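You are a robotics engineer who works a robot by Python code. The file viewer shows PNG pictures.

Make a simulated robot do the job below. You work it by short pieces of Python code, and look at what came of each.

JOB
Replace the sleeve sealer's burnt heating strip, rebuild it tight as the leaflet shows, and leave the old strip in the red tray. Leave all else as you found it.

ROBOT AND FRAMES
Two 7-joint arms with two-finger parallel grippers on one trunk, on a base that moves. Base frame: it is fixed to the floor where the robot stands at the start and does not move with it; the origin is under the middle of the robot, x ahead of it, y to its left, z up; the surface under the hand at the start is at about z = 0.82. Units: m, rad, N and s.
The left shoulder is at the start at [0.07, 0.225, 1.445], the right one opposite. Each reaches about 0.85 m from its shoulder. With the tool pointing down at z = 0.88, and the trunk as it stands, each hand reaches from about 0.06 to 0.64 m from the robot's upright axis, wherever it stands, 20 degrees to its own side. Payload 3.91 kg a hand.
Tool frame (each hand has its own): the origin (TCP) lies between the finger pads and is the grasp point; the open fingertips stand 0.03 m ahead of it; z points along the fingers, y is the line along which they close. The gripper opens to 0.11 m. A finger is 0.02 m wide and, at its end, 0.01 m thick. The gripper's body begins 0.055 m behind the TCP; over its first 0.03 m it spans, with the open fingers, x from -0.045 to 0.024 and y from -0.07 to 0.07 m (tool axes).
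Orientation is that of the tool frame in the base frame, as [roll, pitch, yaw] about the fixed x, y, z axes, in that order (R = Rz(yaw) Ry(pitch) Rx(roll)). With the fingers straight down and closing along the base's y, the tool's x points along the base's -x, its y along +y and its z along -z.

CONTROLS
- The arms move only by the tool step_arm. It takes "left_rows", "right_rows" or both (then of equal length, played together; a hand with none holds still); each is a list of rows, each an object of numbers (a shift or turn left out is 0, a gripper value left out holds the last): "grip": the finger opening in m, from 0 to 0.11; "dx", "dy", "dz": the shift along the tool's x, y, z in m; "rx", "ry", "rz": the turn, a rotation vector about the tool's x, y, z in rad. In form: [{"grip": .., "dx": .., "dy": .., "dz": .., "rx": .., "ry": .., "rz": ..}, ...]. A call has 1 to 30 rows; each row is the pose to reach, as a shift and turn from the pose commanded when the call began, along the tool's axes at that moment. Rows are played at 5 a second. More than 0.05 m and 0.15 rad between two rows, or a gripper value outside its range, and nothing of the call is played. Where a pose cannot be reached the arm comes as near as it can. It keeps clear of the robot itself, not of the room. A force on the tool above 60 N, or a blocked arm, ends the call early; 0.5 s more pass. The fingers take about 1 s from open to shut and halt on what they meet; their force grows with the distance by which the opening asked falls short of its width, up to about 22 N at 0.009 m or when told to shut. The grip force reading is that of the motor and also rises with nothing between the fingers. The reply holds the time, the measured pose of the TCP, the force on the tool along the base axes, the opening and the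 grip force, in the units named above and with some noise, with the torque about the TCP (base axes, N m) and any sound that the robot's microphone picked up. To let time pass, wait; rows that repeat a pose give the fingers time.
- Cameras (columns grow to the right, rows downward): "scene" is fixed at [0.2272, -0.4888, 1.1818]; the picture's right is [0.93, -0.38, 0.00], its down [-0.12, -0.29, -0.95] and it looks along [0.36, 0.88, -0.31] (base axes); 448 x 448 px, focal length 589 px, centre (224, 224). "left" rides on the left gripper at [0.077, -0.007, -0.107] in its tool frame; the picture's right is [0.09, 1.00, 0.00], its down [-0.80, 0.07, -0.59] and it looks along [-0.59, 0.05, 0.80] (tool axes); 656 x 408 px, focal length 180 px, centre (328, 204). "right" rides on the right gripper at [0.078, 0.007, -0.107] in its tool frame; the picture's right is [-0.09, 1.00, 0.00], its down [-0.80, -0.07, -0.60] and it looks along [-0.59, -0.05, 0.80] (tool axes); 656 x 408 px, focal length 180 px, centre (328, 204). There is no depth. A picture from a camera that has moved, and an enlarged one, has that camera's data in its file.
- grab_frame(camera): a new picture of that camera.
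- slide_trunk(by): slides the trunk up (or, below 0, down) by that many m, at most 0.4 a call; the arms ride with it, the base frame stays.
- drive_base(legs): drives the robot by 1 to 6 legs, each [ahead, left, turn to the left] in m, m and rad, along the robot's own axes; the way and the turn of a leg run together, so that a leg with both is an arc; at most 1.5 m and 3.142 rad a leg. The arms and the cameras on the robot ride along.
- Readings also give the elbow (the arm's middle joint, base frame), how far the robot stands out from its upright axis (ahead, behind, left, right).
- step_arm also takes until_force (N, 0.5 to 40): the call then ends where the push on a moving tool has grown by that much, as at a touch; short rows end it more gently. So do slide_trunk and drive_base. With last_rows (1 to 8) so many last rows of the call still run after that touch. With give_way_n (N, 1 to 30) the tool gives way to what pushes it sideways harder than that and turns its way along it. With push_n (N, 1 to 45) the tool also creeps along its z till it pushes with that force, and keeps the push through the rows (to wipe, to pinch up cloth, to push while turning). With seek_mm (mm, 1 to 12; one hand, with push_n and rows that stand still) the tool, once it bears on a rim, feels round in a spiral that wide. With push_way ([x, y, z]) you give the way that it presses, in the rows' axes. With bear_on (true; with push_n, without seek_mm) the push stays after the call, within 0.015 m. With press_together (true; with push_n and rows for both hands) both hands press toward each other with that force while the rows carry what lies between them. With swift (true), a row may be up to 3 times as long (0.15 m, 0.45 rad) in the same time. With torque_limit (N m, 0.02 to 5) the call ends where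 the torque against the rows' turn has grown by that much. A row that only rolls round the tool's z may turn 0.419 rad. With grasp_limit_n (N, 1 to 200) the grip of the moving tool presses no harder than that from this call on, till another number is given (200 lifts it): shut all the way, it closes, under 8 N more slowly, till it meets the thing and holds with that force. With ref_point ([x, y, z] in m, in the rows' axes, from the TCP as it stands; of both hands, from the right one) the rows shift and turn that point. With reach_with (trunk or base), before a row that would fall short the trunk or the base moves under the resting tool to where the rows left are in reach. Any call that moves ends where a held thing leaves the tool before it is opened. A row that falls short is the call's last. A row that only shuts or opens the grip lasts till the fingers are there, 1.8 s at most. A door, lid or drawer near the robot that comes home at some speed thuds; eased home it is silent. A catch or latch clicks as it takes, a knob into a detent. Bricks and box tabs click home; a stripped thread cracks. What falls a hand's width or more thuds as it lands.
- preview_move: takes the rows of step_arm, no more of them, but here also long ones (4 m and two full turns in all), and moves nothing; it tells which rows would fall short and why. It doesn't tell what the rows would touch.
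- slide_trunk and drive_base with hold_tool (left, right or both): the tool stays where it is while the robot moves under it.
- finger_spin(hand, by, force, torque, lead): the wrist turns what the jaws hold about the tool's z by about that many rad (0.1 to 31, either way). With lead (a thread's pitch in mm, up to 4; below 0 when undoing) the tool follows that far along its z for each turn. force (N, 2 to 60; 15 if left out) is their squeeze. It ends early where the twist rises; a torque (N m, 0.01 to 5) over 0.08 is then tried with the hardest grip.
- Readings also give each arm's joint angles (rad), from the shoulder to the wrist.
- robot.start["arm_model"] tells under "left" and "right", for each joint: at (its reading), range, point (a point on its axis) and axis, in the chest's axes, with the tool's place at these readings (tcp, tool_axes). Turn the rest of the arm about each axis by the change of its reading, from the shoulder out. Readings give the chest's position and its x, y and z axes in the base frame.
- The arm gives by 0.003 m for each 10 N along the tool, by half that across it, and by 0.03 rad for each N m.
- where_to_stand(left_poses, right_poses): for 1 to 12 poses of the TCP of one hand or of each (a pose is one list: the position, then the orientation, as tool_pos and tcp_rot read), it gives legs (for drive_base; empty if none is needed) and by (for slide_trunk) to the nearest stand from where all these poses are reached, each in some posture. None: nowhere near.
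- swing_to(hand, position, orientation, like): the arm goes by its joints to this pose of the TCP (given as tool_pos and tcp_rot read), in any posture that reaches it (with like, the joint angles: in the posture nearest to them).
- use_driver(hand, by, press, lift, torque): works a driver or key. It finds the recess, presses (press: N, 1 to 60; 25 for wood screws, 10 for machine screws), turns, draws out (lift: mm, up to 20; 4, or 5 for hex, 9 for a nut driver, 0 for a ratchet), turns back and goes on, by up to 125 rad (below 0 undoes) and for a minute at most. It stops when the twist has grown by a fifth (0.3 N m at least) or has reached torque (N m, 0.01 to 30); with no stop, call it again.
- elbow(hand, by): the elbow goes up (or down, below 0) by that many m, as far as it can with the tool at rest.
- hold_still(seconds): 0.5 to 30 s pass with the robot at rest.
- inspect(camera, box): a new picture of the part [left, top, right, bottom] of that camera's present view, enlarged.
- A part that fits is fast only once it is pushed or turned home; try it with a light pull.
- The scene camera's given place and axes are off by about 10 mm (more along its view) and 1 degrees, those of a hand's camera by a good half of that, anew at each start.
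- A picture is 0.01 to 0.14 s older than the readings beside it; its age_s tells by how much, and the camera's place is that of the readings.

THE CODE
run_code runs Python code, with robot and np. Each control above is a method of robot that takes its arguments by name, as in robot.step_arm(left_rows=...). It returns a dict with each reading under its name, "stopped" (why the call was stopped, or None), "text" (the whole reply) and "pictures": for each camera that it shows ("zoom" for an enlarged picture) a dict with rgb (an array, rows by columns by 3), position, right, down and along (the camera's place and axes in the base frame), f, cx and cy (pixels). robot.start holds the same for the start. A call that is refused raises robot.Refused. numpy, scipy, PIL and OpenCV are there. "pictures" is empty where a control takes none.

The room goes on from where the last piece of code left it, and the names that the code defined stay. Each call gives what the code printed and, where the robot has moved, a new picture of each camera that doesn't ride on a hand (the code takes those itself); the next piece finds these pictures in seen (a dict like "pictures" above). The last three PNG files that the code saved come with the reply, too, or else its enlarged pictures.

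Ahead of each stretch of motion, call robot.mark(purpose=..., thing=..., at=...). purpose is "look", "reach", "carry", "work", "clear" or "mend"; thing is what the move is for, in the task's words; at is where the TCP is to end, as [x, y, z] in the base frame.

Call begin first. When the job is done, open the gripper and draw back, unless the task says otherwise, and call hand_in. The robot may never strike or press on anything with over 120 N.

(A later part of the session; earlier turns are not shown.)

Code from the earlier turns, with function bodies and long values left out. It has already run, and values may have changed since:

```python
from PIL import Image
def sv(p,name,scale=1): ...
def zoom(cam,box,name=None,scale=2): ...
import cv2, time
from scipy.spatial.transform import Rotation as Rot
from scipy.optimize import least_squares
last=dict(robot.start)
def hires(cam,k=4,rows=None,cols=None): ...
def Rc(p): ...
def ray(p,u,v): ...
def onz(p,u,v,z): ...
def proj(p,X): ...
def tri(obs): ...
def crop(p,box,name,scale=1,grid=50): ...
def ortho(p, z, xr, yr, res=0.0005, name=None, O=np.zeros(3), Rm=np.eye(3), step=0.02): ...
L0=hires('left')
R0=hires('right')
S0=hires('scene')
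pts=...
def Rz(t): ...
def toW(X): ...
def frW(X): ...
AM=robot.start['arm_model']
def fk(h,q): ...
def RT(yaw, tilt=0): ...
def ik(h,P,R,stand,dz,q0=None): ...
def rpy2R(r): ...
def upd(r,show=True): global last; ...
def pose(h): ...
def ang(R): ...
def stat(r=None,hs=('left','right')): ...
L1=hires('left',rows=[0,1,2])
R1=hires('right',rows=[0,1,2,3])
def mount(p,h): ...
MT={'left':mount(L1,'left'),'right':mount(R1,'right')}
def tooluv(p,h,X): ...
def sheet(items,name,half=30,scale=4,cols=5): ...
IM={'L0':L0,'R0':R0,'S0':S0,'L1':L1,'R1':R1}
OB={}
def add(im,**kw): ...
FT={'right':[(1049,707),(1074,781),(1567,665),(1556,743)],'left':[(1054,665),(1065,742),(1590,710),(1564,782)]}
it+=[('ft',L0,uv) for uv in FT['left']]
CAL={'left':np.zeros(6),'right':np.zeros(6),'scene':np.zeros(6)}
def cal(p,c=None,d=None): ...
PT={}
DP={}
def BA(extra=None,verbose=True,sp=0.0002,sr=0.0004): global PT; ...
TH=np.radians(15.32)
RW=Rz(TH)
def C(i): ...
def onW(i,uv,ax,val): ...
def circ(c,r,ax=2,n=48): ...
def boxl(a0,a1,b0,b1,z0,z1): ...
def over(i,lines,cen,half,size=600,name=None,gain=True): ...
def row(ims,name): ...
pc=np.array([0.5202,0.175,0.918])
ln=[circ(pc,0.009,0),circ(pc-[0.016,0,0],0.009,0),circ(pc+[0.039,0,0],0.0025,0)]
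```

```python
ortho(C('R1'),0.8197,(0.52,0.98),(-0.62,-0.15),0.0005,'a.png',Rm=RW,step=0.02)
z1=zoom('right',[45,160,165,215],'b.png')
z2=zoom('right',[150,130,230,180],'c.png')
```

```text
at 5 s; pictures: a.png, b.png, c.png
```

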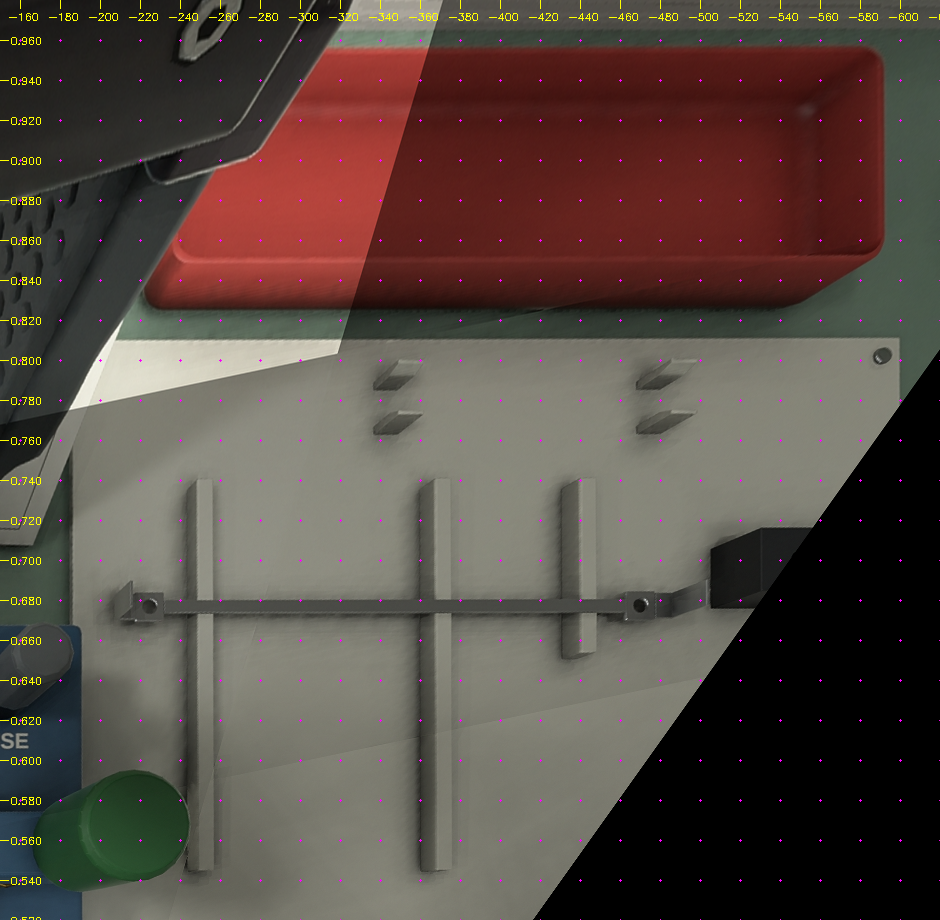

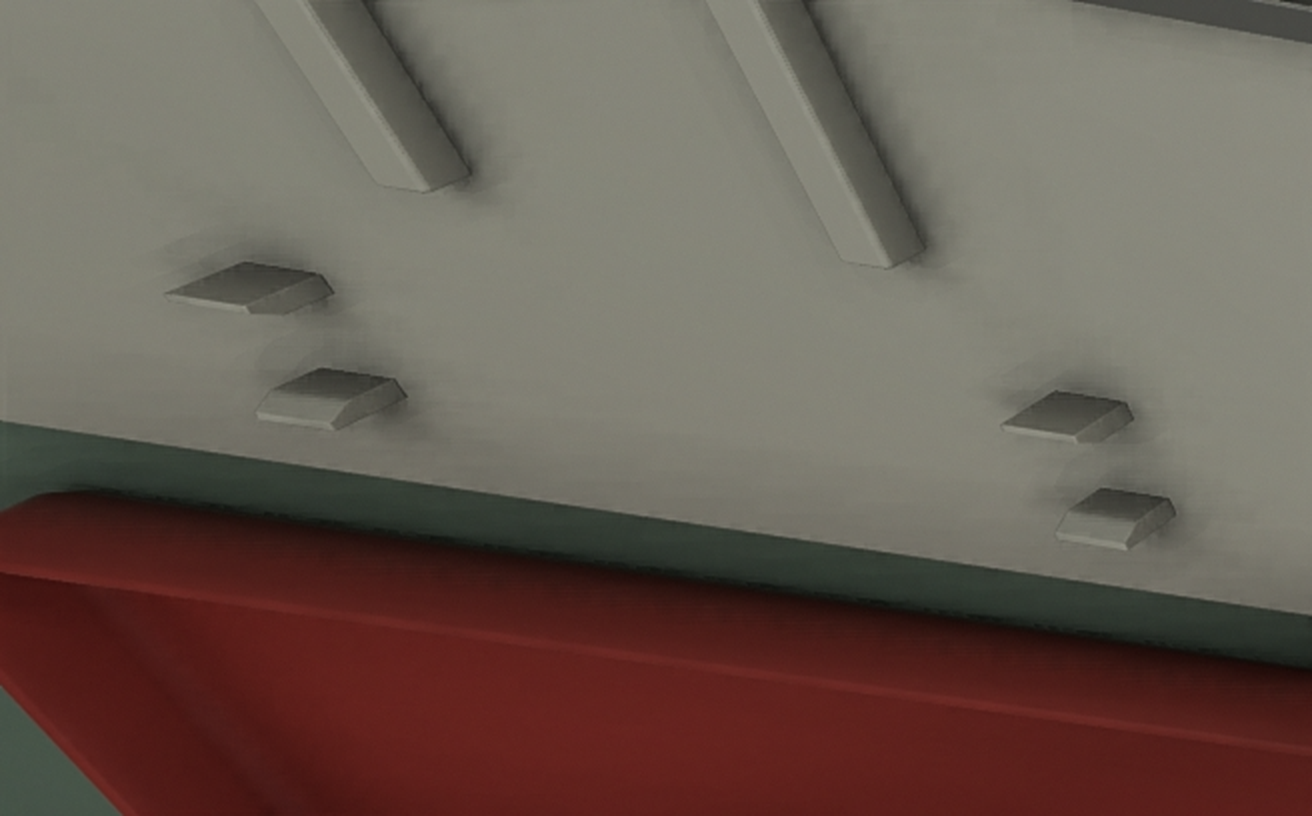

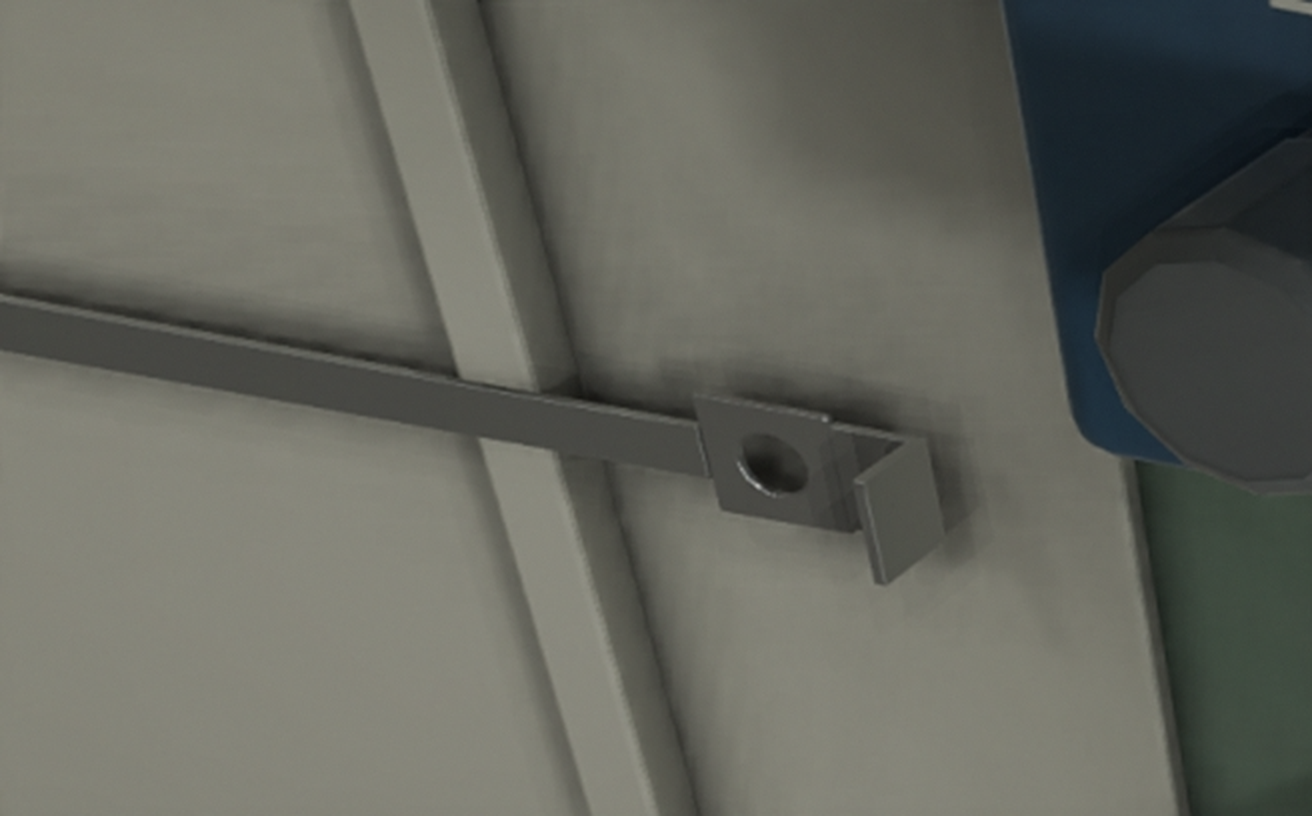

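```python
from scipy.spatial.transform import Slerp
from scipy.ndimage import gaussian_filter1d
GR={'left':0.11,'right':0.11}
def wp(P,yaw=0.,grip=None,tilt=0.,R=None): return (frW(P),RT(yaw,tilt) if R is None else R,grip)
def dense(h,wps,blend=0.012,vl=0.04,vr=0.13,start=None):
    p0,R0=pose(h) if start is None else start
    Ps=[p0];Rs=[R0];Gs=[GR[h]]
    for P,R,g in wps: Ps.append(P);Rs.append(R);Gs.append(Gs[-1] if g is None else g)
    rv=[np.zeros(3)]+[Rot.from_matrix(R@R0.T).as_rotvec() for R in Rs[1:]]
    for i in range(1,len(rv)):
        n=np.linalg.norm(rv[i])
        if n>1e-6:
            alt=rv[i]*(1-2*np.pi/n)
            if np.linalg.norm(alt-rv[i-1])<np.linalg.norm(rv[i]-rv[i-1]): rv[i]=alt
    Z=np.c_[np.array(Ps),np.array(rv),Gs]
    cost=lambda Z:np.maximum.reduce([np.linalg.norm(np.diff(Z[:,:3],axis=0),axis=1),np.linalg.norm(np.diff(Z[:,3:6],axis=0),axis=1)*vl/vr,np.full(len(Z)-1,1e-7)])
    s=np.r_[0,np.cumsum(cost(Z))];ds=min(0.0005,s[-1]/50);n=int(np.ceil(s[-1]/ds))+1;ss=np.linspace(0,s[-1],n)
    D=np.stack([np.interp(ss,s,Z[:,k]) for k in range(7)],1)
    if blend and len(wps)>1:
        pad=n-1;E=np.vstack([2*D[0]-D[pad:0:-1],D,2*D[-1]-D[-2:-pad-2:-1]])
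        D=gaussian_filter1d(E,min(blend/ds,n/5),axis=0)[pad:pad+n]
    return D,np.r_[0,np.cumsum(cost(D))],p0,R0
def profile(Ls,v,acc,dec,n=None):
    s=np.linspace(0,Ls,400);m=(s[1:]+s[:-1])/2
    vv=np.minimum.reduce([np.full_like(m,v),np.sqrt(2*acc*m)+1e-6,np.sqrt(2*dec*(Ls-m))+1e-6]);t=np.r_[0,np.cumsum(np.diff(s)/vv)]
    n=max(int(np.ceil(t[-1])),1) if n is None else n
    return np.interp(np.arange(1,n+1)/n*t[-1],t,s)
def mkrows(plan,blend=0.012,vl=0.04,vr=0.13,acc=0.016,dec=0.009,start={}):
    dd={h:dense(h,w,blend,vl,vr,start.get(h)) for h,w in plan.items()}
    n=max(len(profile(d[1][-1],vl,acc,dec)) for d in dd.values());out={}
    for h,(D,s,p0,R0) in dd.items():
        sp=profile(s[-1],vl,acc,dec,n);Z=np.stack([np.interp(sp,s,D[:,k]) for k in range(7)],1);rows=[]
        useg=any(w[2] is not None for w in plan[h])
        for z in Z:
            d=R0.T@(z[:3]-p0);r=R0.T@z[3:6]
            rw=dict(dx=d[0],dy=d[1],dz=d[2],rx=r[0],ry=r[1],rz=r[2])
            if useg: rw['grip']=float(np.clip(z[6],0,0.11))
            rows.append({k:round(float(v),5) for k,v in rw.items()})
        out[h+'_rows']=rows
    return out
def prev(rows): print(len(list(rows.values())[0]),'rows:',robot.preview_move(**rows)['text'])
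def play(rows,settle=True,hs=None,**kw):
    r=robot.step_arm(**rows,**kw)
    for k,v in rows.items():
        g=[x['grip'] for x in v if 'grip' in x]
        if g: GR[k[:-5]]=g[-1]
    upd(r,False);stat(r,hs or [k[:-5] for k in rows]);return r
def mark(p,t,P): robot.mark(purpose=p,thing=t,at=[round(float(x),4) for x in frW(P)])
H=np.pi/2
rows=mkrows({'left':[wp([0.503,0.20,1.0],0.02,0.045),wp([0.507,0.175,0.975],0,0.04)],'right':[wp([0.538,-0.025,0.985],H,0.045)]})
prev(rows)
```

```text
14 rows: left hand would fall short: row 7, 8, 9, 10, 11, 12, 13, 14 (row 7: the arm would meet the robot's body; short by 0.027 m and 0.035 rad; another posture of the arm reaches the last pose; with reach_with the robot looks for a place from which the rows are in reach)
right hand would fall short: row 4, 5, 6, 7, 8, 9, 10, 11, 12, 13, 14 (row 4: the arm would meet the robot's body; short by 0.003 m and 0.052 rad; another posture of the arm reaches the last pose; with reach_with the robot looks for a place from which the rows are in reach)
at 5 s; pictures: scene
```

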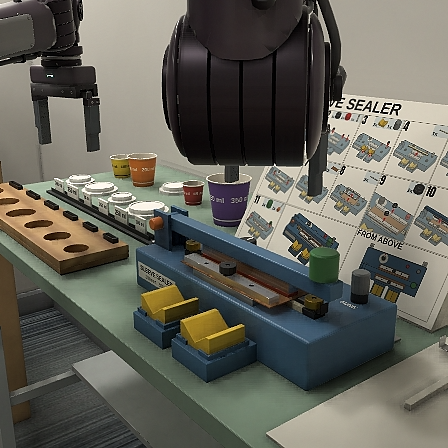

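```python
def pv(h,wps):
    rows=mkrows({h:wps},vl=0.045,vr=0.14,acc=0.05,dec=0.05);prev(rows)
print('L pin');pv('left',[wp([0.503,0.20,1.0],0.02),wp([0.507,0.175,0.975],0)])
print('L b=.3');pv('left',[wp([0.507,0.30,0.975],0)])
print('L b=.25');pv('left',[wp([0.507,0.25,0.975],0)])
print('R +90');pv('right',[wp([0.538,-0.025,0.985],H)])
print('R -90');pv('right',[wp([0.538,-0.025,0.985],-H)])
print('R 0.3');pv('right',[wp([0.538,-0.025,0.985],0.3)])
print('R 0.3 far');pv('right',[wp([0.575,-0.0,0.94],0.3)])
print('R nutL');pv('right',[wp([0.538,0.12,0.92],0.3)])
print('R +90 right');pv('right',[wp([0.6,-0.2,0.985],H)])
print('R near');pv('right',[wp([0.5,-0.2,0.985],0.3),wp([0.45,-0.25,0.85],0.3)])
print('R crad');pv('right',[wp([0.6,-0.2,0.985],H),wp([0.777,-0.42,0.875],H)])
```

```text
L pin
7 rows: left hand would fall short: row 4, 5, 6 (row 4: the arm would meet the robot's body; short by 0.02 m and 0.017 rad; another posture of the arm reaches the last pose; with reach_with the robot looks for a place from which the rows are in reach)
L b=.3
4 rows: every row is in reach
L b=.25
5 rows: every row is in reach
R +90
10 rows: right hand would fall short: row 3, 4, 5, 6, 7, 8, 9, 10 (row 3: the arm would meet the robot's body; short by 0.006 m and 0.122 rad; another posture of the arm reaches the last pose; with reach_with the robot looks for a place from which the rows are in reach)
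R -90
15 rows: every row is in reach
R 0.3
3 rows: every row is in reach
R 0.3 far
3 rows: every row is in reach
R nutL
5 rows: right hand would fall short: row 3, 4, 5 (row 3: the arm would meet the robot's body; short by 0.021 m and 0.0 rad; another posture of the arm reaches the last pose; with reach_with the robot looks for a place from which the rows are in reach)
R +90 right
10 rows: right hand would fall short: row 2, 3, 4, 5, 6, 7, 8, 9, 10 (row 2: the arm would meet the robot's body; short by 0.01 m and 0.052 rad; another posture of the arm reaches the last pose; with reach_with the robot looks for a place from which the rows are in reach)
R near
9 rows: every row is in reach
R crad
17 rows: right hand would fall short: row 2, 3, 4, 5, 6, 7, 8, 9, 10, 11, 12, 13, 14, 15, 16, 17 (row 2: the arm would meet the robot's body; short by 0.011 m and 0.07 rad; another posture of the arm reaches the last pose; with reach_with the robot looks for a place from which the rows are in reach)
at 5 s; pictures: scene
```

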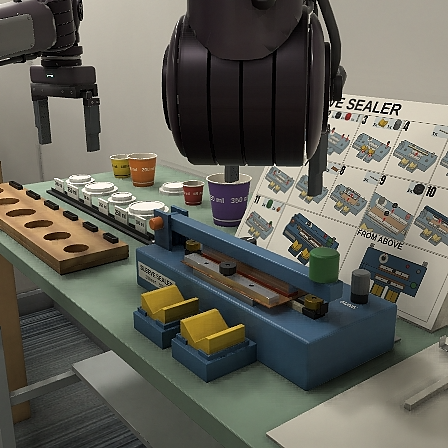

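```python
def chest(): return np.array(last['chest position']),np.array(last['chest axes']).T
def fkW(h,q):
    c,Rb=chest();p,R,e=fk(h,q);return toW(Rb@p+c),Rb@R,toW(Rb@e+c)
def ik2(h,P,R,ez=None,q0=None):
    rg=np.array(AM[h]['range']);q0=np.array(last[h+'_joint angles']) if q0 is None else q0
    def f(q):
        p,r,e=fkW(h,q);return np.r_[(p-P)*100,Rot.from_matrix(r.T@R).as_rotvec()*30,(q-q0)[:6]*0.02,0 if ez is None else (e[2]-ez)*30]
    s=least_squares(f,np.clip(q0,rg[:,0]+.06,rg[:,1]-.06),bounds=(rg[:,0]+.05,rg[:,1]-.05))
    return s.x,round(np.linalg.norm(s.fun[:6]),2),fkW(h,s.x)[2]
print(fkW('right',last['right_joint angles'])[::2],toW(last['right_elbow']))
for ez in(1.17,1.19,1.21):
    print(ez,*ik2('right',[0.538,-0.025,0.985],RT(H),ez))
    print('  nutL',*ik2('right',[0.538,0.12,0.925],RT(0.3),ez+0.02))
q1=ik2('right',[0.538,-0.025,0.985],RT(H),1.19)[0];q0=np.array(last['right_joint angles'])
for t in np.linspace(0,1,7):
    q=q0+(q1-q0)*t;p,R,e=fkW('right',q);print(p,ang(R),np.round(q[4:],2))
print('L');pv('left',[wp([0.50,0.30,0.98],0.15),wp([0.507,0.175,0.972],0)])
```

```text
(array([ 0.574 , -0.0018,  1.0287]), array([ 0.3239, -0.2528,  1.1508])) [ 0.3219 -0.2513  1.1521]
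1.17 [ 0.062  -0.2985 -0.0537  1.5354 -1.4161 -1.8683  0.2083] 0.05 [ 0.2876 -0.2002  1.16  ]
  nutL [ 0.4514 -0.214  -0.6829  0.9443 -0.7248 -1.3778  1.411 ] 0.0 [ 0.39   -0.1829  1.19  ]
1.19 [ 0.0624 -0.3048 -0.0477  1.5349 -1.4161 -1.875   0.2031] 0.15 [ 0.2872 -0.1986  1.1605]
  nutL [ 0.5877 -0.2001 -0.8024  0.8295 -1.0088 -1.2288  1.7569] 0.0 [ 0.4216 -0.1757  1.21  ]
1.21 [ 0.0629 -0.3113 -0.0415  1.5345 -1.4161 -1.8818  0.1978] 0.25 [ 0.2868 -0.1969  1.1611]
  nutL [ 0.7048 -0.193  -0.9757  0.7572 -1.137  -1.046   1.9788] 0.0 [ 0.4448 -0.1686  1.23  ]
[ 0.574  -0.0018  1.0287] [ 0.2941 -0.0012  0.0002] [ 0.03 -1.82  0.47]
[ 0.5724 -0.0032  1.0239] [ 0.5047  0.0093 -0.0196] [-0.21 -1.82  0.42]
[ 0.569 -0.006  1.018] [ 0.7168  0.0153 -0.0337] [-0.45 -1.83  0.38]
[ 0.5638 -0.0098  1.0111] [ 0.93    0.017  -0.0403] [-0.69 -1.84  0.34]
[ 0.5569 -0.0145  1.0034] [ 1.1438  0.015  -0.038 ] [-0.93 -1.85  0.29]
[ 0.5483 -0.0196  0.995 ] [ 1.3576  0.0101 -0.0253] [-1.18 -1.86  0.25]
[ 0.5382 -0.0248  0.986 ] [ 1.5708  0.0035 -0.001 ] [-1.42 -1.87  0.2 ]
L
7 rows: every row is in reach
at 5 s; pictures: scene
```

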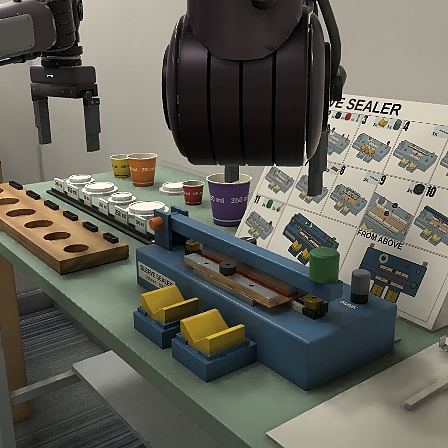

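```python
def pv(h,wps,lab=''):
    rows=mkrows({h:wps},vl=0.045,vr=0.14,acc=0.05,dec=0.05,blend=0.005);print(lab,end=' ');prev(rows)
for b in(0.05,0.07,0.09,0.12):
    pv('right',[wp([0.538,0,0.95],0.3),wp([0.538,b,0.925],0.3)],'b=%.2f'%b)
for y in(-0.8,-0.3,0.8,1.3):
    pv('right',[wp([0.538,0,0.95],0.3),wp([0.538,0.12,0.925],y)],'yaw=%.2f'%y)
pv('right',[wp([0.538,0,0.95],0.3),wp([0.538,0.12,0.96],0.3)],'high')
for z in(0.995,0.985,0.975,0.965):
    pv('right',[wp([0.538,-0.025,z],0.3),wp([0.538,-0.025,z],H)],'turn z=%.3f'%z)
pv('right',[wp([0.538,-0.025,0.97],0.3),wp([0.538,-0.025,0.97],H),wp([0.538,-0.025,1.02],H),wp([0.777,-0.42,1.0],H),wp([0.777,-0.42,0.875],H)],'crad')
```

```text
b=0.05 4 rows: every row is in reach
b=0.07 5 rows: every row is in reach
b=0.09 5 rows: right hand would fall short: row 5 (row 5: the arm would meet the robot's body; short by 0.025 m and 0.0 rad; another posture of the arm reaches the last pose; with reach_with the robot looks for a place from which the rows are in reach)
b=0.12 6 rows: right hand would fall short: row 5 (row 5: the arm would meet the robot's body; short by 0.033 m and 0.0 rad; another posture of the arm reaches the last pose; with reach_with the robot looks for a place from which the rows are in reach)
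yaw=-0.80 11 rows: right hand would fall short: row 8 (row 8: the arm would meet the robot's body; short by 0.015 m and 0.14 rad; the last pose is in reach with the trunk moved by -0.25 m; with reach_with the robot looks for a place from which the rows are in reach)
yaw=-0.30 7 rows: right hand would fall short: row 5 (row 5: the arm would meet the robot's body; short by 0.014 m and 0.07 rad; another posture of the arm reaches the last pose; with reach_with the robot looks for a place from which the rows are in reach)
yaw=0.80 7 rows: right hand would fall short: row 5 (row 5: the arm would meet the robot's body; short by 0.005 m and 0.017 rad; another posture of the arm reaches the last pose; with reach_with the robot looks for a place from which the rows are in reach)
yaw=1.30 10 rows: right hand would fall short: row 7 (row 7: the arm would meet the robot's body; short by 0.007 m and 0.052 rad; another posture of the arm reaches the last pose; with reach_with the robot looks for a place from which the rows are in reach)
high 6 rows: right hand would fall short: row 5, 6 (row 5: the arm would meet the robot's body; short by 0.03 m and 0.0 rad; another posture of the arm reaches the last pose; with reach_with the robot looks for a place from which the rows are in reach)
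turn z=0.995 12 rows: right hand would fall short: row 5, 6, 7, 8, 9, 10, 11, 12 (row 5: the arm would meet the robot's body; short by 0.0 m and 0.07 rad; another posture of the arm reaches the last pose; with reach_with the robot looks for a place from which the rows are in reach)
turn z=0.985 12 rows: right hand would fall short: row 6, 7, 8, 9, 10, 11, 12 (row 6: the arm would meet the robot's body; short by 0.0 m and 0.07 rad; another posture of the arm reaches the last pose; with reach_with the robot looks for a place from which the rows are in reach)
turn z=0.975 12 rows: right hand would fall short: row 7, 8, 9, 10, 11, 12 (row 7: the arm would meet the robot's body; short by 0.0 m and 0.14 rad; another posture of the arm reaches the last pose; with reach_with the robot looks for a place from which the rows are in reach)
turn z=0.965 12 rows: right hand would fall short: row 8, 9, 10, 11, 12 (row 8: the arm would meet the robot's body; short by 0.0 m and 0.14 rad; another posture of the arm reaches the last pose; with reach_with the robot looks for a place from which the rows are in reach)
crad 26 rows: right hand would fall short: row 7, 8, 9, 10, 11, 12, 13, 14, 15, 16, 17, 18, 19, 20, 21, 22, 23, 24, 25, 26 (row 7: the arm would meet the robot's body; short by 0.0 m and 0.052 rad; another posture of the arm reaches the last pose; with reach_with the robot looks for a place from which the rows are in reach)
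at 5 s; pictures: scene
```

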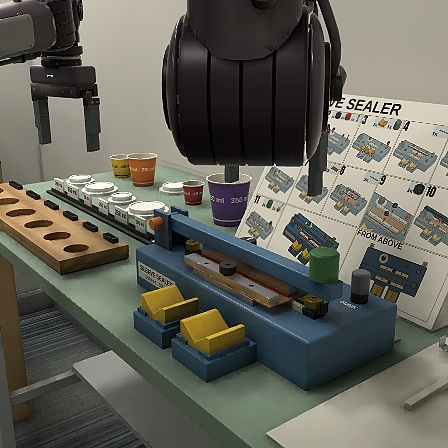

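```python
A=[wp([0.538,-0.025,0.985],-H)]
pv('right',A+[wp([0.538,-0.025,0.94],-H),wp([0.538,-0.025,1.0],-H)],'arm')
pv('right',A+[wp([0.538,0.12,0.96],-H),wp([0.538,0.12,0.92],-H)],'nutL -90')
pv('right',A+[wp([0.538,0.12,0.96],-0.5),wp([0.538,0.12,0.92],-0.5)],'nutL -.5')
def pvl(h,wps,lab=''):
    p0,R0=pose(h);rows=[]
    for P,R,g in wps:
        d=R0.T@(P-p0);r=Rot.from_matrix(R0.T@R).as_rotvec();rows.append(dict(zip(('dx','dy','dz','rx','ry','rz'),map(float,np.r_[d,r]))))
    print(lab,robot.preview_move(**{h+'_rows':rows})['text'])
pvl('right',A+[wp([0.538,-0.025,1.0],-H),wp([0.6,-0.3,1.0],-H),wp([0.777,-0.43,0.93],-H),wp([0.777,-0.43,0.872],-H)],'crad')
pvl('right',A+[wp([0.5,-0.2,0.97],-H),wp([0.47,-0.33,0.9],-H),wp([0.47,-0.33,0.852],-H),wp([0.44,-0.22,0.852],-H),wp([0.59,-0.31,0.852],-H),wp([0.675,-0.48,0.86],-H)],'board')
pvl('right',A+[wp([0.6,-0.3,1.0],-H),wp([0.8,-0.51,0.95],-H,tilt=0.4),wp([0.86,-0.51,0.87],-H,tilt=0.5)],'tray')
```

```text
arm 17 rows: every row is in reach
nutL -90 19 rows: right hand would fall short: row 17, 18, 19 (row 17: the arm would meet the robot's body; short by 0.038 m and 0.0 rad; another posture of the arm reaches the last pose; with reach_with the robot looks for a place from which the rows are in reach)
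nutL -.5 23 rows: right hand would fall short: row 19, 20, 21, 22, 23 (row 19: the arm would meet the robot's body; short by 0.007 m and 0.052 rad; another posture of the arm reaches the last pose; with reach_with the robot looks for a place from which the rows are in reach)
crad every row is in reach
board right hand would fall short: row 3 (row 3: the arm would meet the robot's body; short by 0.057 m and 0.0 rad; another posture of the arm reaches the last pose; with reach_with the robot looks for a place from which the rows are in reach)
tray right hand would fall short: row 4 (row 4: the arm is stretched; short by 0.013 m and 0.017 rad; the last pose is in reach with the trunk moved by -0.15 m; with reach_with the robot looks for a place from which the rows are in reach)
at 5 s; pictures: scene
```

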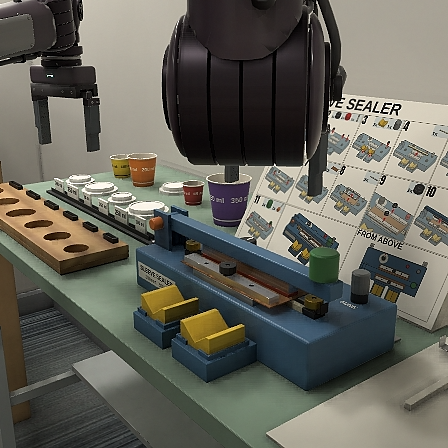

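```python
import re
def pvq(h,wps):
    p0,R0=pose(h);rows=[]
    for P,R,g in wps:
        d=R0.T@(P-p0);r=Rot.from_matrix(R0.T@R).as_rotvec();rows.append(dict(zip(('dx','dy','dz','rx','ry','rz'),map(float,np.r_[d,r]))))
    t=robot.preview_move(**{h+'_rows':rows})['text']
    if 'every row' in t: return '.'
    m=re.search(r'row ([\d, ]+)\(row \d+: the arm (\w+ \w+)',t)
    return (m.group(1).replace(' ','')+m.group(2)[0]) if m else t[:60]
t=time.time()
bs=[0.12,0.08,0.04,-0.1,-0.22,-0.3,-0.38,-0.46,-0.54]
print('b',bs)
for a in(0.62,0.56,0.52,0.48,0.44):
    out=[]
    for b in bs:
        zl=0.92 if b>-0.15 else 0.85;zh=0.97 if b>-0.15 else 0.91
        out.append(pvq('right',A+[wp([(a+0.538)/2,b/2,0.97],-H),wp([a,b,zh],-H),wp([a,b,zl],-H),wp([a,b,zh],-H)]))
    print(a,out)
print(time.time()-t)
```

```text
b [0.12, 0.08, 0.04, -0.1, -0.22, -0.3, -0.38, -0.46, -0.54]
0.62 ['2,3,4,5w', '2,3,4,5w', '3,5w', '.', '.', '.', '.', '.', '.']
0.56 ['2,3,4,5w', '3,4,5w', '4w', '.', '.', '.', '.', '.', '.']
0.52 ['3,4,5w', '3,5w', '.', '.', '.', '.', '3,4,5w', '3,4,5w', '.']
0.48 ['3,4,5w', '4w', '.', '.', '.', '3w', '3,4,5w', '3,4,5w', '3w']
0.44 ['3,4,5w', '.', '.', '.', '.', '3w', '3,4,5w', '3,4,5w', '3,4,5w']
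16.973483324050903
at 5 s; pictures: scene
```

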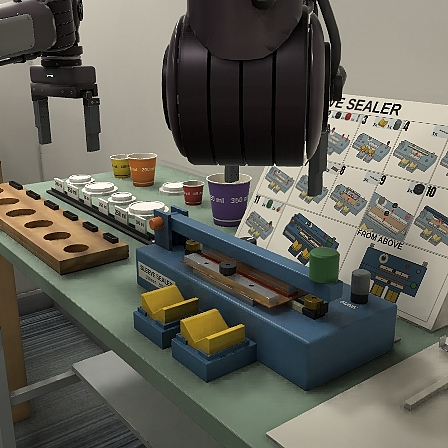

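```python
for dz in(0.06,0.12):
  print('trunk',-dz)
  A2=[wp([0.538,-0.025,0.985+dz],-H)]
  for a in(0.54,0.50,0.45):
    out=[]
    for b in bs:
        zl=0.92 if b>-0.15 else 0.85;zh=0.97 if b>-0.15 else 0.91
        out.append(pvq('right',A2+[wp([(a+0.538)/2,b/2,0.97+dz],-H),wp([a,b,zh+dz],-H),wp([a,b,zl+dz],-H),wp([a,b,zh+dz],-H)]))
    print(a,out)
  print('crad',pvq('right',A2+[wp([0.538,-0.025,1.0+dz],-H),wp([0.6,-0.3,1.0+dz],-H),wp([0.777,-0.43,0.93+dz],-H),wp([0.777,-0.43,0.872+dz],-H)]))
  print('tray',[pvq('right',A2+[wp([0.6,-0.3,0.97+dz],-H),wp([0.8,-0.51,0.95+dz],-H,tilt=tl),wp([0.86,-0.51,0.86+dz],-H,tilt=tl)]) for tl in(0,0.2,0.35)])
  print('pin',pvq('left',[wp([0.507,0.3,0.975+dz],0.15),wp([0.507,0.175,0.975+dz],0),wp([0.507,0.175,0.937+dz],0),wp([0.455,0.175,0.937+dz],0),wp([0.45,0.3,0.98+dz],0)]))
```

```text
trunk -0.06
0.54 ['3,4,5w', '4w', '.', '.', '.', '.', '4w', '.', '.']
0.5 ['3,4,5w', '.', '.', '.', '.', '4w', '4,5w', '4w', '.']
0.45 ['3,4,5w', '.', '.', '.', '.', '4,5w', '3,4,5w', '4,5w', '.']
crad .
tray ['4i', '4i', '.']
pin 1,2,3,4,5w
trunk -0.12
0.54 ['right hand would fall short: row 1, 2, 3, 4, 5 (row 1: joint', 'right hand would fall short: row 1, 2, 3, 4 (row 1: joint 6 ', 'right hand would fall short: row 1 (row 1: joint 6 at its en', 'right hand would fall short: row 1 (row 1: joint 6 at its en', 'right hand would fall short: row 1, 2 (row 1: joint 6 at its', 'right hand would fall short: row 1, 2 (row 1: joint 6 at its', 'right hand would fall short: row 1, 2 (row 1: joint 6 at its', 'right hand would fall short: row 1, 2 (row 1: joint 6 at its', 'right hand would fall short: row 1, 2 (row 1: joint 6 at its']
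0.5 ['right hand would fall short: row 1, 2, 3, 4, 5 (row 1: joint', 'right hand would fall short: row 1, 2, 3 (row 1: joint 6 at ', 'right hand would fall short: row 1, 2 (row 1: joint 6 at its', 'right hand would fall short: row 1 (row 1: joint 6 at its en', 'right hand would fall short: row 1, 2 (row 1: joint 6 at its', 'right hand would fall short: row 1, 2 (row 1: joint 6 at its', 'right hand would fall short: row 1, 2, 4 (row 1: joint 6 at ', 'right hand would fall short: row 1, 2 (row 1: joint 6 at its', 'right hand would fall short: row 1, 2 (row 1: joint 6 at its']
0.45 ['right hand would fall short: row 1, 2, 3, 4, 5 (row 1: joint', 'right hand would fall short: row 1, 2 (row 1: joint 6 at its', 'right hand would fall short: row 1, 2 (row 1: joint 6 at its', 'right hand would fall short: row 1, 2 (row 1: joint 6 at its', 'right hand would fall short: row 1, 2 (row 1: joint 6 at its', 'right hand would fall short: row 1, 2, 4 (row 1: joint 6 at ', 'right hand would fall short: row 1, 2, 3 (row 1: joint 6 at ', 'right hand would fall short: row 1, 2, 3 (row 1: joint 6 at ', 'right hand would fall short: row 1, 2, 3 (row 1: joint 6 at ']
crad right hand would fall short: row 1, 2, 3, 4 (row 1: joint 6 
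tray ['right hand would fall short: row 1, 2, 4 (row 1: joint 6 at ', 'right hand would fall short: row 1, 2 (row 1: joint 6 at its', 'right hand would fall short: row 1, 2 (row 1: joint 6 at its']
pin 1,2,3,4,5w
at 5 s; pictures: scene
```

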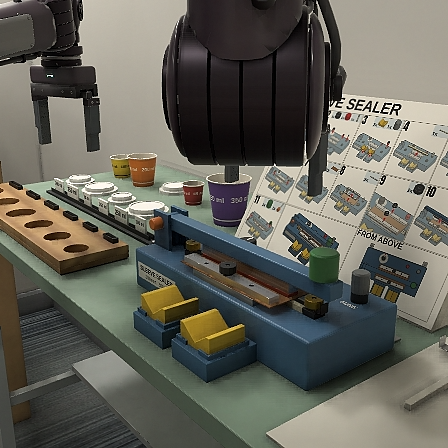

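```python
def standnow():
    x,y,hd=last['robot x, y, heading'];w=toW([x,y,0]);return w[0],w[1],hd-TH
print(standnow())
def xf(wps,st,dz=0):
    a0,b0,h0=standnow();Rr=Rz(h0-st[2]);return [(Rr@(P-frW([st[0],st[1],0]))+frW([a0,b0,dz]),Rr@R,g) for P,R,g in wps]
def test(st):
    print('STAND',st)
    A=[wp([0.538,0,0.985],-H)];q=lambda w,dz=0:pvq('right',xf(A+w,st,dz))
    print(' nutL',[q([wp([0.538,0.12,0.965],y),wp([0.538,0.12,0.92],y),wp([0.538,0.12,0.92],y+0.6),wp([0.538,0.12,0.965],y)]) for y in(-H,-0.8)])
    print(' crad',q([wp([0.538,0,1.0],-H),wp([0.6,-0.3,0.98],-H),wp([0.777,-0.41,0.92],-H),wp([0.777,-0.41,0.872],-H)]))
    for P in([0.595,-0.306],[0.51,-0.28],[0.47,-0.28],[0.72,-0.306],[0.6,-0.215],[0.55,-0.215],[0.5,-0.215],[0.45,-0.215],[0.6,-0.44],[0.675,-0.48]):
        print(' ',P,q([wp([P[0],-0.2,0.97],-H),wp(P+[0.9],-H),wp(P+[0.85],-H),wp(P+[0.9],-H)]),end=';')
    print('\n tray',[q([wp([0.6,-0.3,0.97],-H),wp([0.8,-0.51,0.95],-H,tilt=tl),wp([0.86,-0.51,0.86],-H,tilt=tl)],dz) for tl,dz in((0.4,0),(0.4,0.05))])
    print(' pin',pvq('left',xf([wp([0.49,0.33,0.975],0.15),wp([0.507,0.175,0.97],0),wp([0.507,0.175,0.937],0),wp([0.455,0.175,0.937],0),wp([0.47,0.34,0.975],0)],st)))
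for st in((0.145,-0.05,0.40),(0.12,-0.05,0.45),(0.145,-0.01,0.294)):
    test(st)
```

```text
(np.float64(0.14437817054033145), np.float64(-0.10352484663802676), np.float64(0.29161555859446875))
STAND (0.145, -0.05, 0.4)
 nutL ['.', '.']
 crad .
  [0.595, -0.306] .;  [0.51, -0.28] 3,4,5w;  [0.47, -0.28] 3,4,5w;  [0.72, -0.306] .;  [0.6, -0.215] .;  [0.55, -0.215] .;  [0.5, -0.215] 3,4,5w;  [0.45, -0.215] 3,4,5w;  [0.6, -0.44] .;  [0.675, -0.48] .;
 tray ['4i', 'right hand would fall short: row 4 (row 4: joint 4 at its en']
 pin 2,3,4w
STAND (0.12, -0.05, 0.45)
 nutL ['.', '.']
 crad .
  [0.595, -0.306] .;  [0.51, -0.28] 3,4,5w;  [0.47, -0.28] 3,4,5w;  [0.72, -0.306] .;  [0.6, -0.215] .;  [0.55, -0.215] .;  [0.5, -0.215] 3,4,5w;  [0.45, -0.215] 3,4,5w;  [0.6, -0.44] .;  [0.675, -0.48] .;
 tray ['right hand would fall short: row 4 (row 4: joint 4 at its en', '4i']
 pin 2,3,4w
STAND (0.145, -0.01, 0.294)
 nutL ['.', '.']
 crad .
  [0.595, -0.306] .;  [0.51, -0.28] 3,4,5w;  [0.47, -0.28] 3,4,5w;  [0.72, -0.306] .;  [0.6, -0.215] .;  [0.55, -0.215] .;  [0.5, -0.215] 3,4,5w;  [0.45, -0.215] 3,4,5w;  [0.6, -0.44] .;  [0.675, -0.48] .;
 tray ['4i', '4i']
 pin 2w
at 5 s; pictures: scene
```

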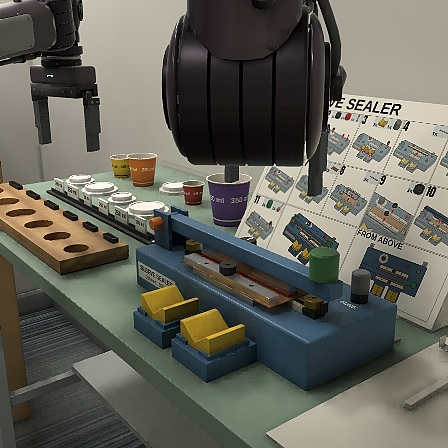

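```python
rows=mkrows({'left':[wp([0.497,0.30,0.978],0.15,0.06),wp([0.507,0.175,0.972],0,0.04)],'right':[wp([0.538,-0.07,1.01],-H,0.045)]},blend=0.02)
t=robot.preview_move(**rows)['text'];print(len(rows['left_rows']),t)
if 'every row' in t and 'short' not in t:
    mark('reach','hinge pin',[0.507,0.175,0.972]);play(rows)
    upd(robot.hold_still(seconds=0.5))
    L2=hires('left',rows=[0,1,2],cols=[0,1,2]);R2=hires('right',rows=[0,1,2]);IM['L2']=L2;IM['R2']=R2
    crop(L2,[400,100,1900,1100],'a.png',1,100);crop(R2,[500,0,2100,1100],'b.png',1,100)
```

```text
18 every row is in reach
t 10.2 stopped: None
left joints allow a turn about the tool's z of: [3.665, 0.0] | right joints allow a turn about the tool's z of: [1.571, -1.745]
left W [0.504  0.1736 0.9732] ang [ 0.0022 -0.003   0.0004] F [-0.3 -0.6  0. ] T [0.01 0.01 0.  ] w 0.0403 gf 0.1 q [-0.04  0.07 -0.32  1.74  0.47 -1.69 -0.44]
right W [ 0.5375 -0.0721  1.0103] ang [-1.573   0.0016 -0.003 ] F [ 0.9 -0.  -0.1] T [ 0.    0.01 -0.02] w 0.0453 gf 0.0 q [ 0.05  0.2  -0.71  1.86  0.79 -1.83  1.81]
t 10.7 stopped: None
left W [0.5042 0.1739 0.9732] ang [ 0.0022 -0.003   0.0004] F [-0.1 -0.7  0.1] T [0.01 0.02 0.01] w 0.0403 gf 0.1 q [-0.04  0.07 -0.32  1.74  0.47 -1.69 -0.44]
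right W [ 0.5376 -0.0721  1.0102] ang [-1.573   0.0036 -0.003 ] F [ 0.7 -0.2 -0.5] T [-0.04  0.01  0.03] w 0.0453 gf 0.0 q [ 0.05  0.2  -0.71  1.86  0.79 -1.83  1.81]
at 11 s; pictures: scene, a.png, b.png
```

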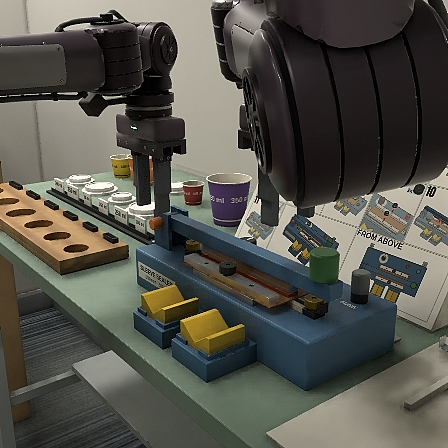

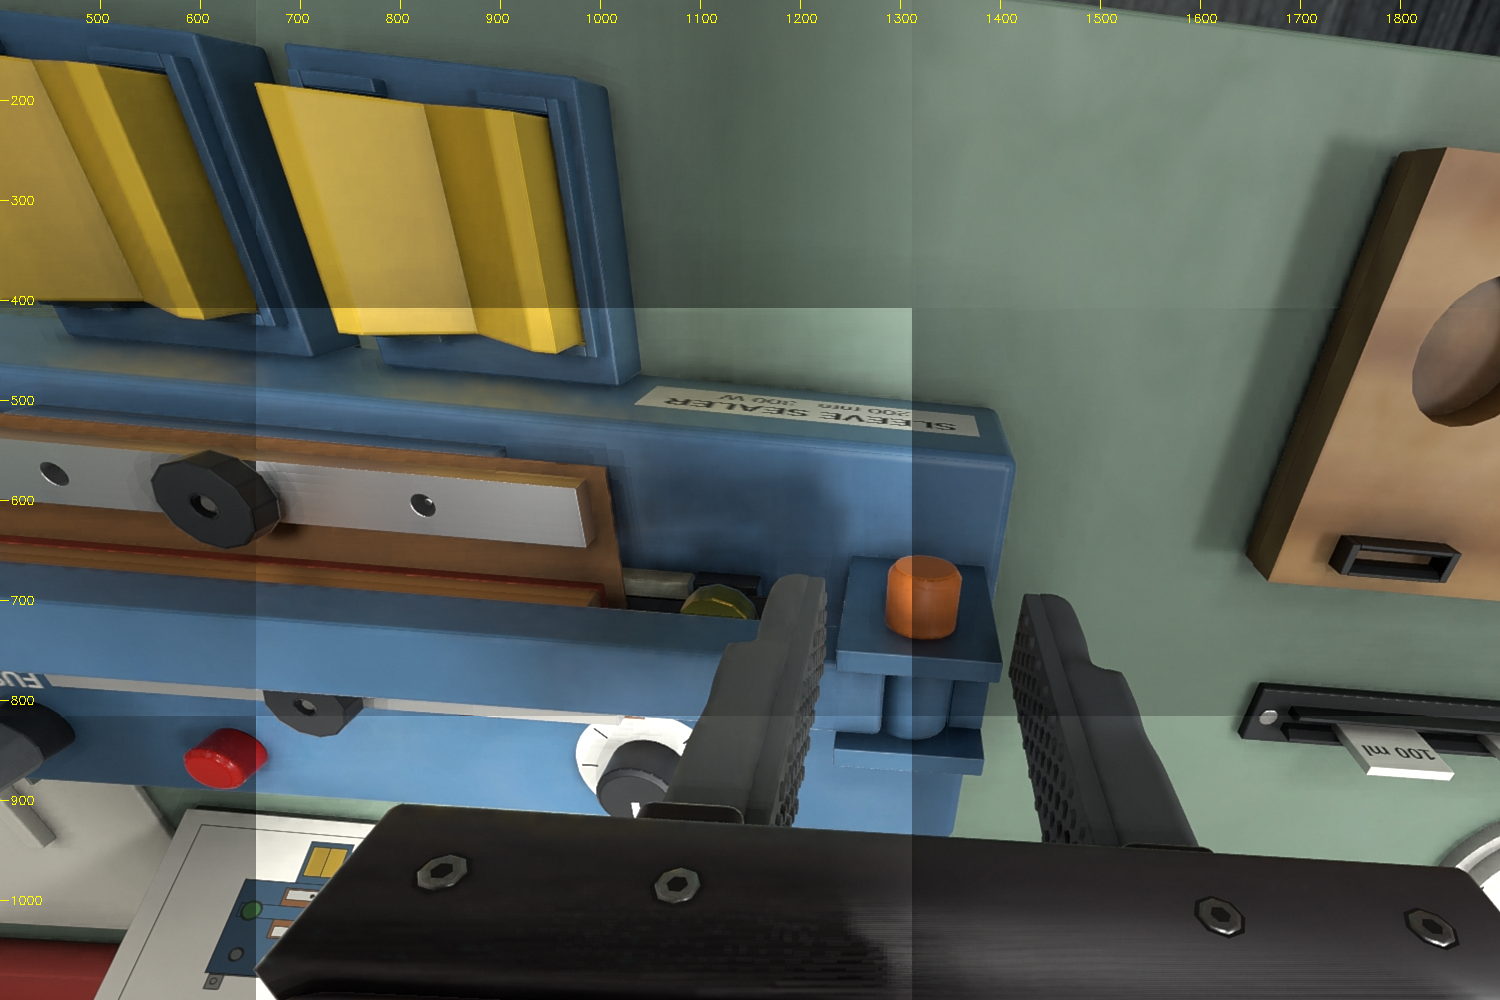

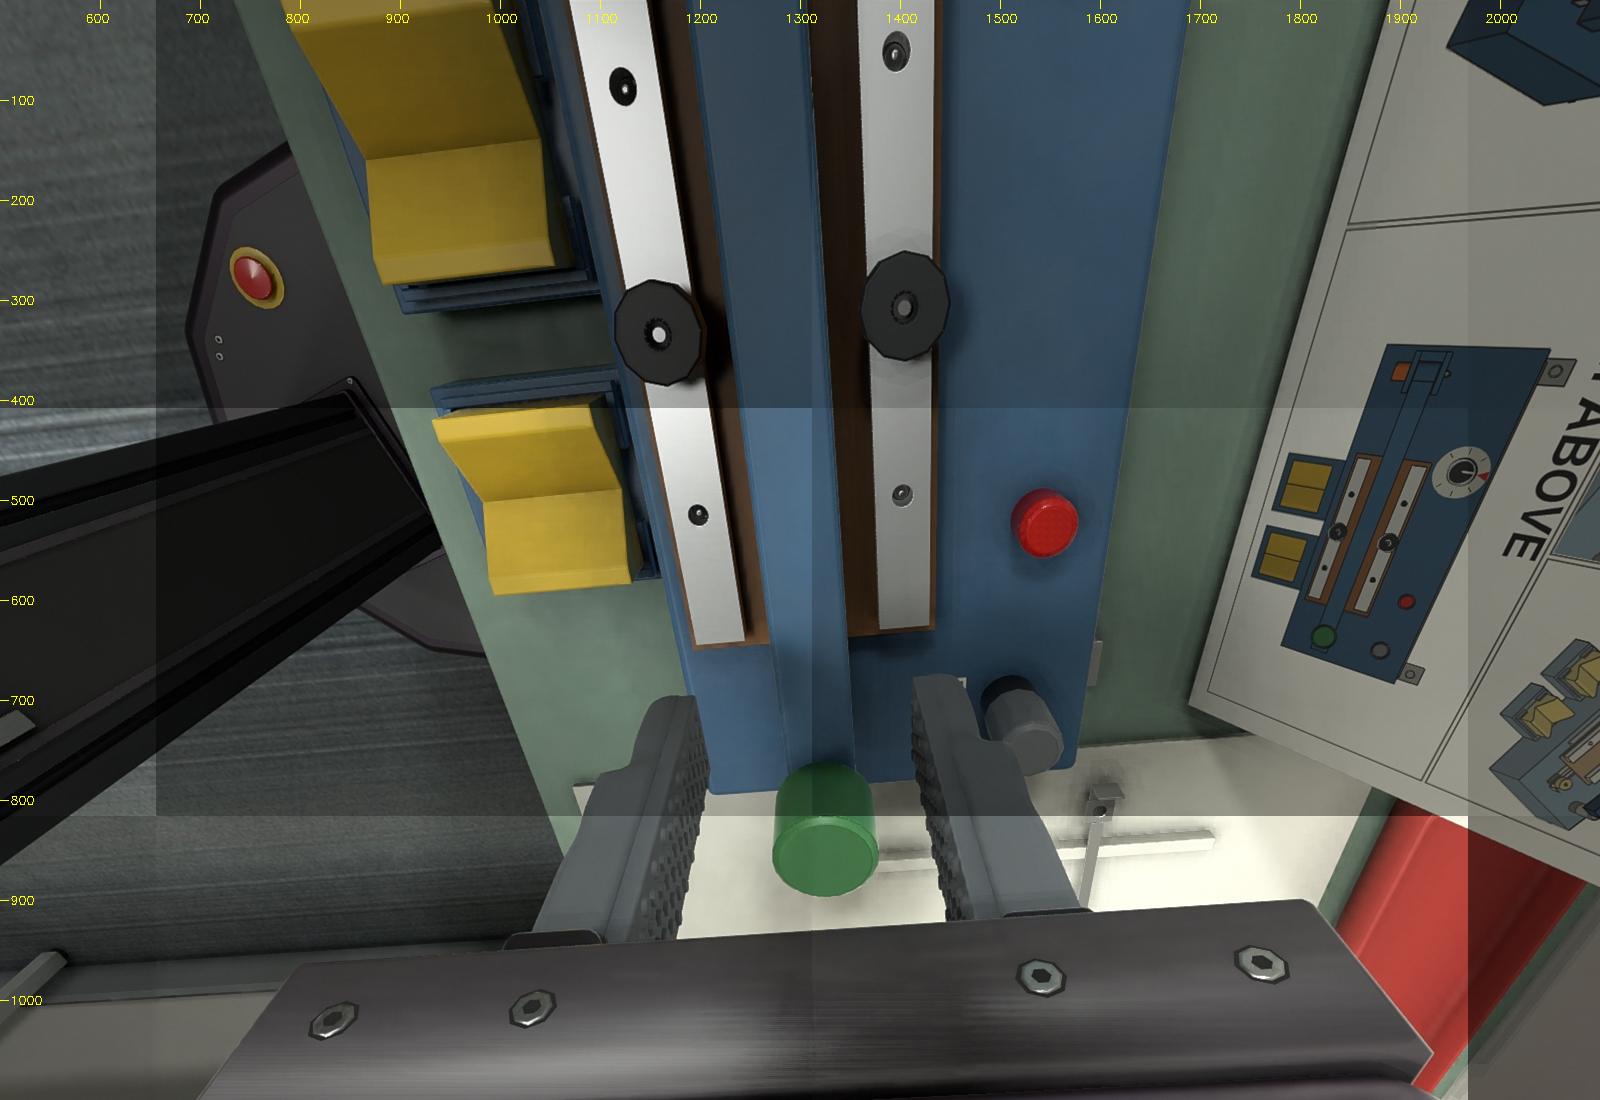

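```python
add('L2',nutF=(604,605),holeFL=(823,605),holeFR=(454,574),nutB=(705,807),barFLf=(977,588),barFLb=(986,647),covFL=(1007,566),chkR=(1237,752),chkL=(1401,763),chkBR=(1235,862),chkBL=(1382,874),V1=(915,211),leafR=(587,909))
add('R2',nutF=(1158,333),nutB=(1404,306),holeFL=(1122,86.5),holeBL=(1396,51),holeFR=(1198.5,514.5),holeBR=(1402.5,495.5),barFRf=(1196,644),barFRb=(1244,641),barBRb=(1429,626),covFR=(1193,649),V2=(993,595),board=(1073,786),leafR=(1689,704))
BA()
sheet([(i+' '+k,IM[i],uv) for (i,k),uv in OB.items() if i in('L2','R2')],'a.png',half=22,scale=4,cols=7)
```

```text
cost 60.238714319631 finger [0.0096 0.0301 0.0557]
{'left': array([-0.0031,  0.0011, -0.0003,  0.0089, -0.0031,  0.0031]), 'right': array([ 0.0021,  0.0012, -0.0037,  0.0003, -0.0006,  0.001 ]), 'scene': array([-0.0004, -0.0008, -0.0015, -0.0001,  0.0055,  0.0024])} sd [0.0003 0.0005 0.0008 0.002  0.0015 0.0009 0.0003 0.0005 0.0008 0.0021 0.0012 0.0009]
{('R0', 'V2'): array([3.1, 1.3]), ('L2', 'chkL'): array([ 2.3, -0.9])}
V1 [0.4242 0.073  0.8666] [0.3 0.3 0.9]
V2 [ 0.4237 -0.0734  0.8668] [0.3 0.4 1. ]
barBLb [0.5749 0.0853 0.8983] [0.4 0.3 0.9]
barBRb [ 0.5754 -0.0857  0.8976] [0.4 0.4 1.1]
barFLb [0.5152 0.0847 0.898 ] [0.3 0.2 0.9]
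barFLf [0.4994 0.0846 0.8978] [0.3 0.2 0.9]
barFRb [ 0.5152 -0.0852  0.8982] [0.3 0.3 1. ]
barFRf [ 0.4991 -0.0851  0.8979] [0.3 0.3 1. ]
board [ 0.4075 -0.186   0.8222] [0.4 0.5 1.1]
chkBL [0.555  0.1946 0.9335] [0.3 0.2 0.9]
chkBR [0.5549 0.1551 0.9335] [0.3 0.2 0.9]
chkL [0.5195 0.1946 0.9336] [0.3 0.2 0.9]
chkR [0.5196 0.155  0.9337] [0.3 0.2 0.9]
covFL [0.4962 0.0896 0.8894] [0.3 0.2 0.9]
covFR [ 0.4961 -0.0903  0.8896] [0.3 0.3 1. ]
holeBL [0.5673 0.0448 0.8981] [0.3 0.2 1. ]
holeBR [ 0.5673 -0.0453  0.8982] [0.3 0.3 1.1]
holeFL [0.5071 0.0447 0.8982] [0.2 0.2 0.9]
holeFR [ 0.5073 -0.0453  0.8984] [0.3 0.3 0.9]
leafL [0.7185 0.2554 0.8241] [0.8 0.8 1.3]
leafR [ 0.7034 -0.164   0.8257] [1.  0.7 1.6]
nutB [ 0.5671 -0.0002  0.9101] [0.3 0.2 1. ]
nutF [ 0.5071 -0.0002  0.9101] [0.2 0.2 0.9]
screwbd [ 0.7986 -0.5898  0.8221] [4.4 5.3 3.5]
at 11 s; pictures: a.png
```

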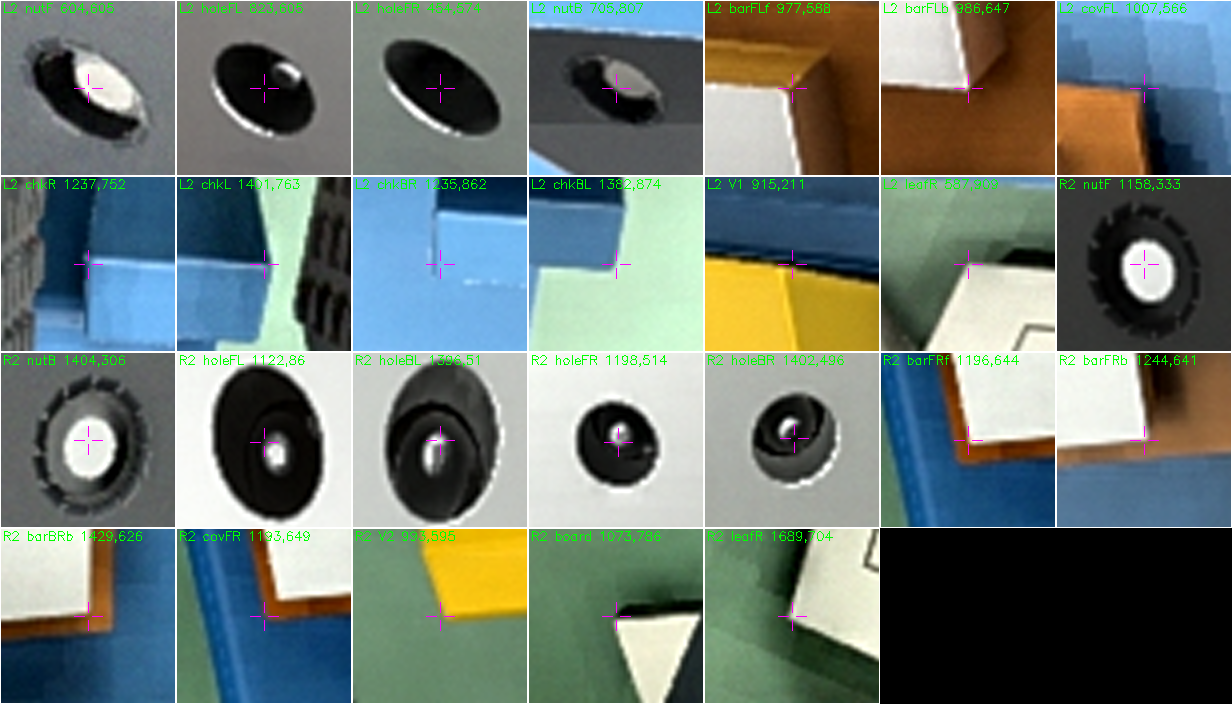

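```python
FTS=[('left',0.1101,FT['left'],L0),('right',0.1101,FT['right'],R1),('left',0.0403,[(1223,677),(1226,755),(1425,694),(1409,772)],L2),('right',0.0453,[(1196,697),(1210,772),(1414,677),(1411,754)],R2)]
sheet([(h,p,uv) for h,w,u,p in FTS for uv in u],'a.png',half=20,scale=6,cols=4)
```

```text
at 11 s; pictures: a.png
```

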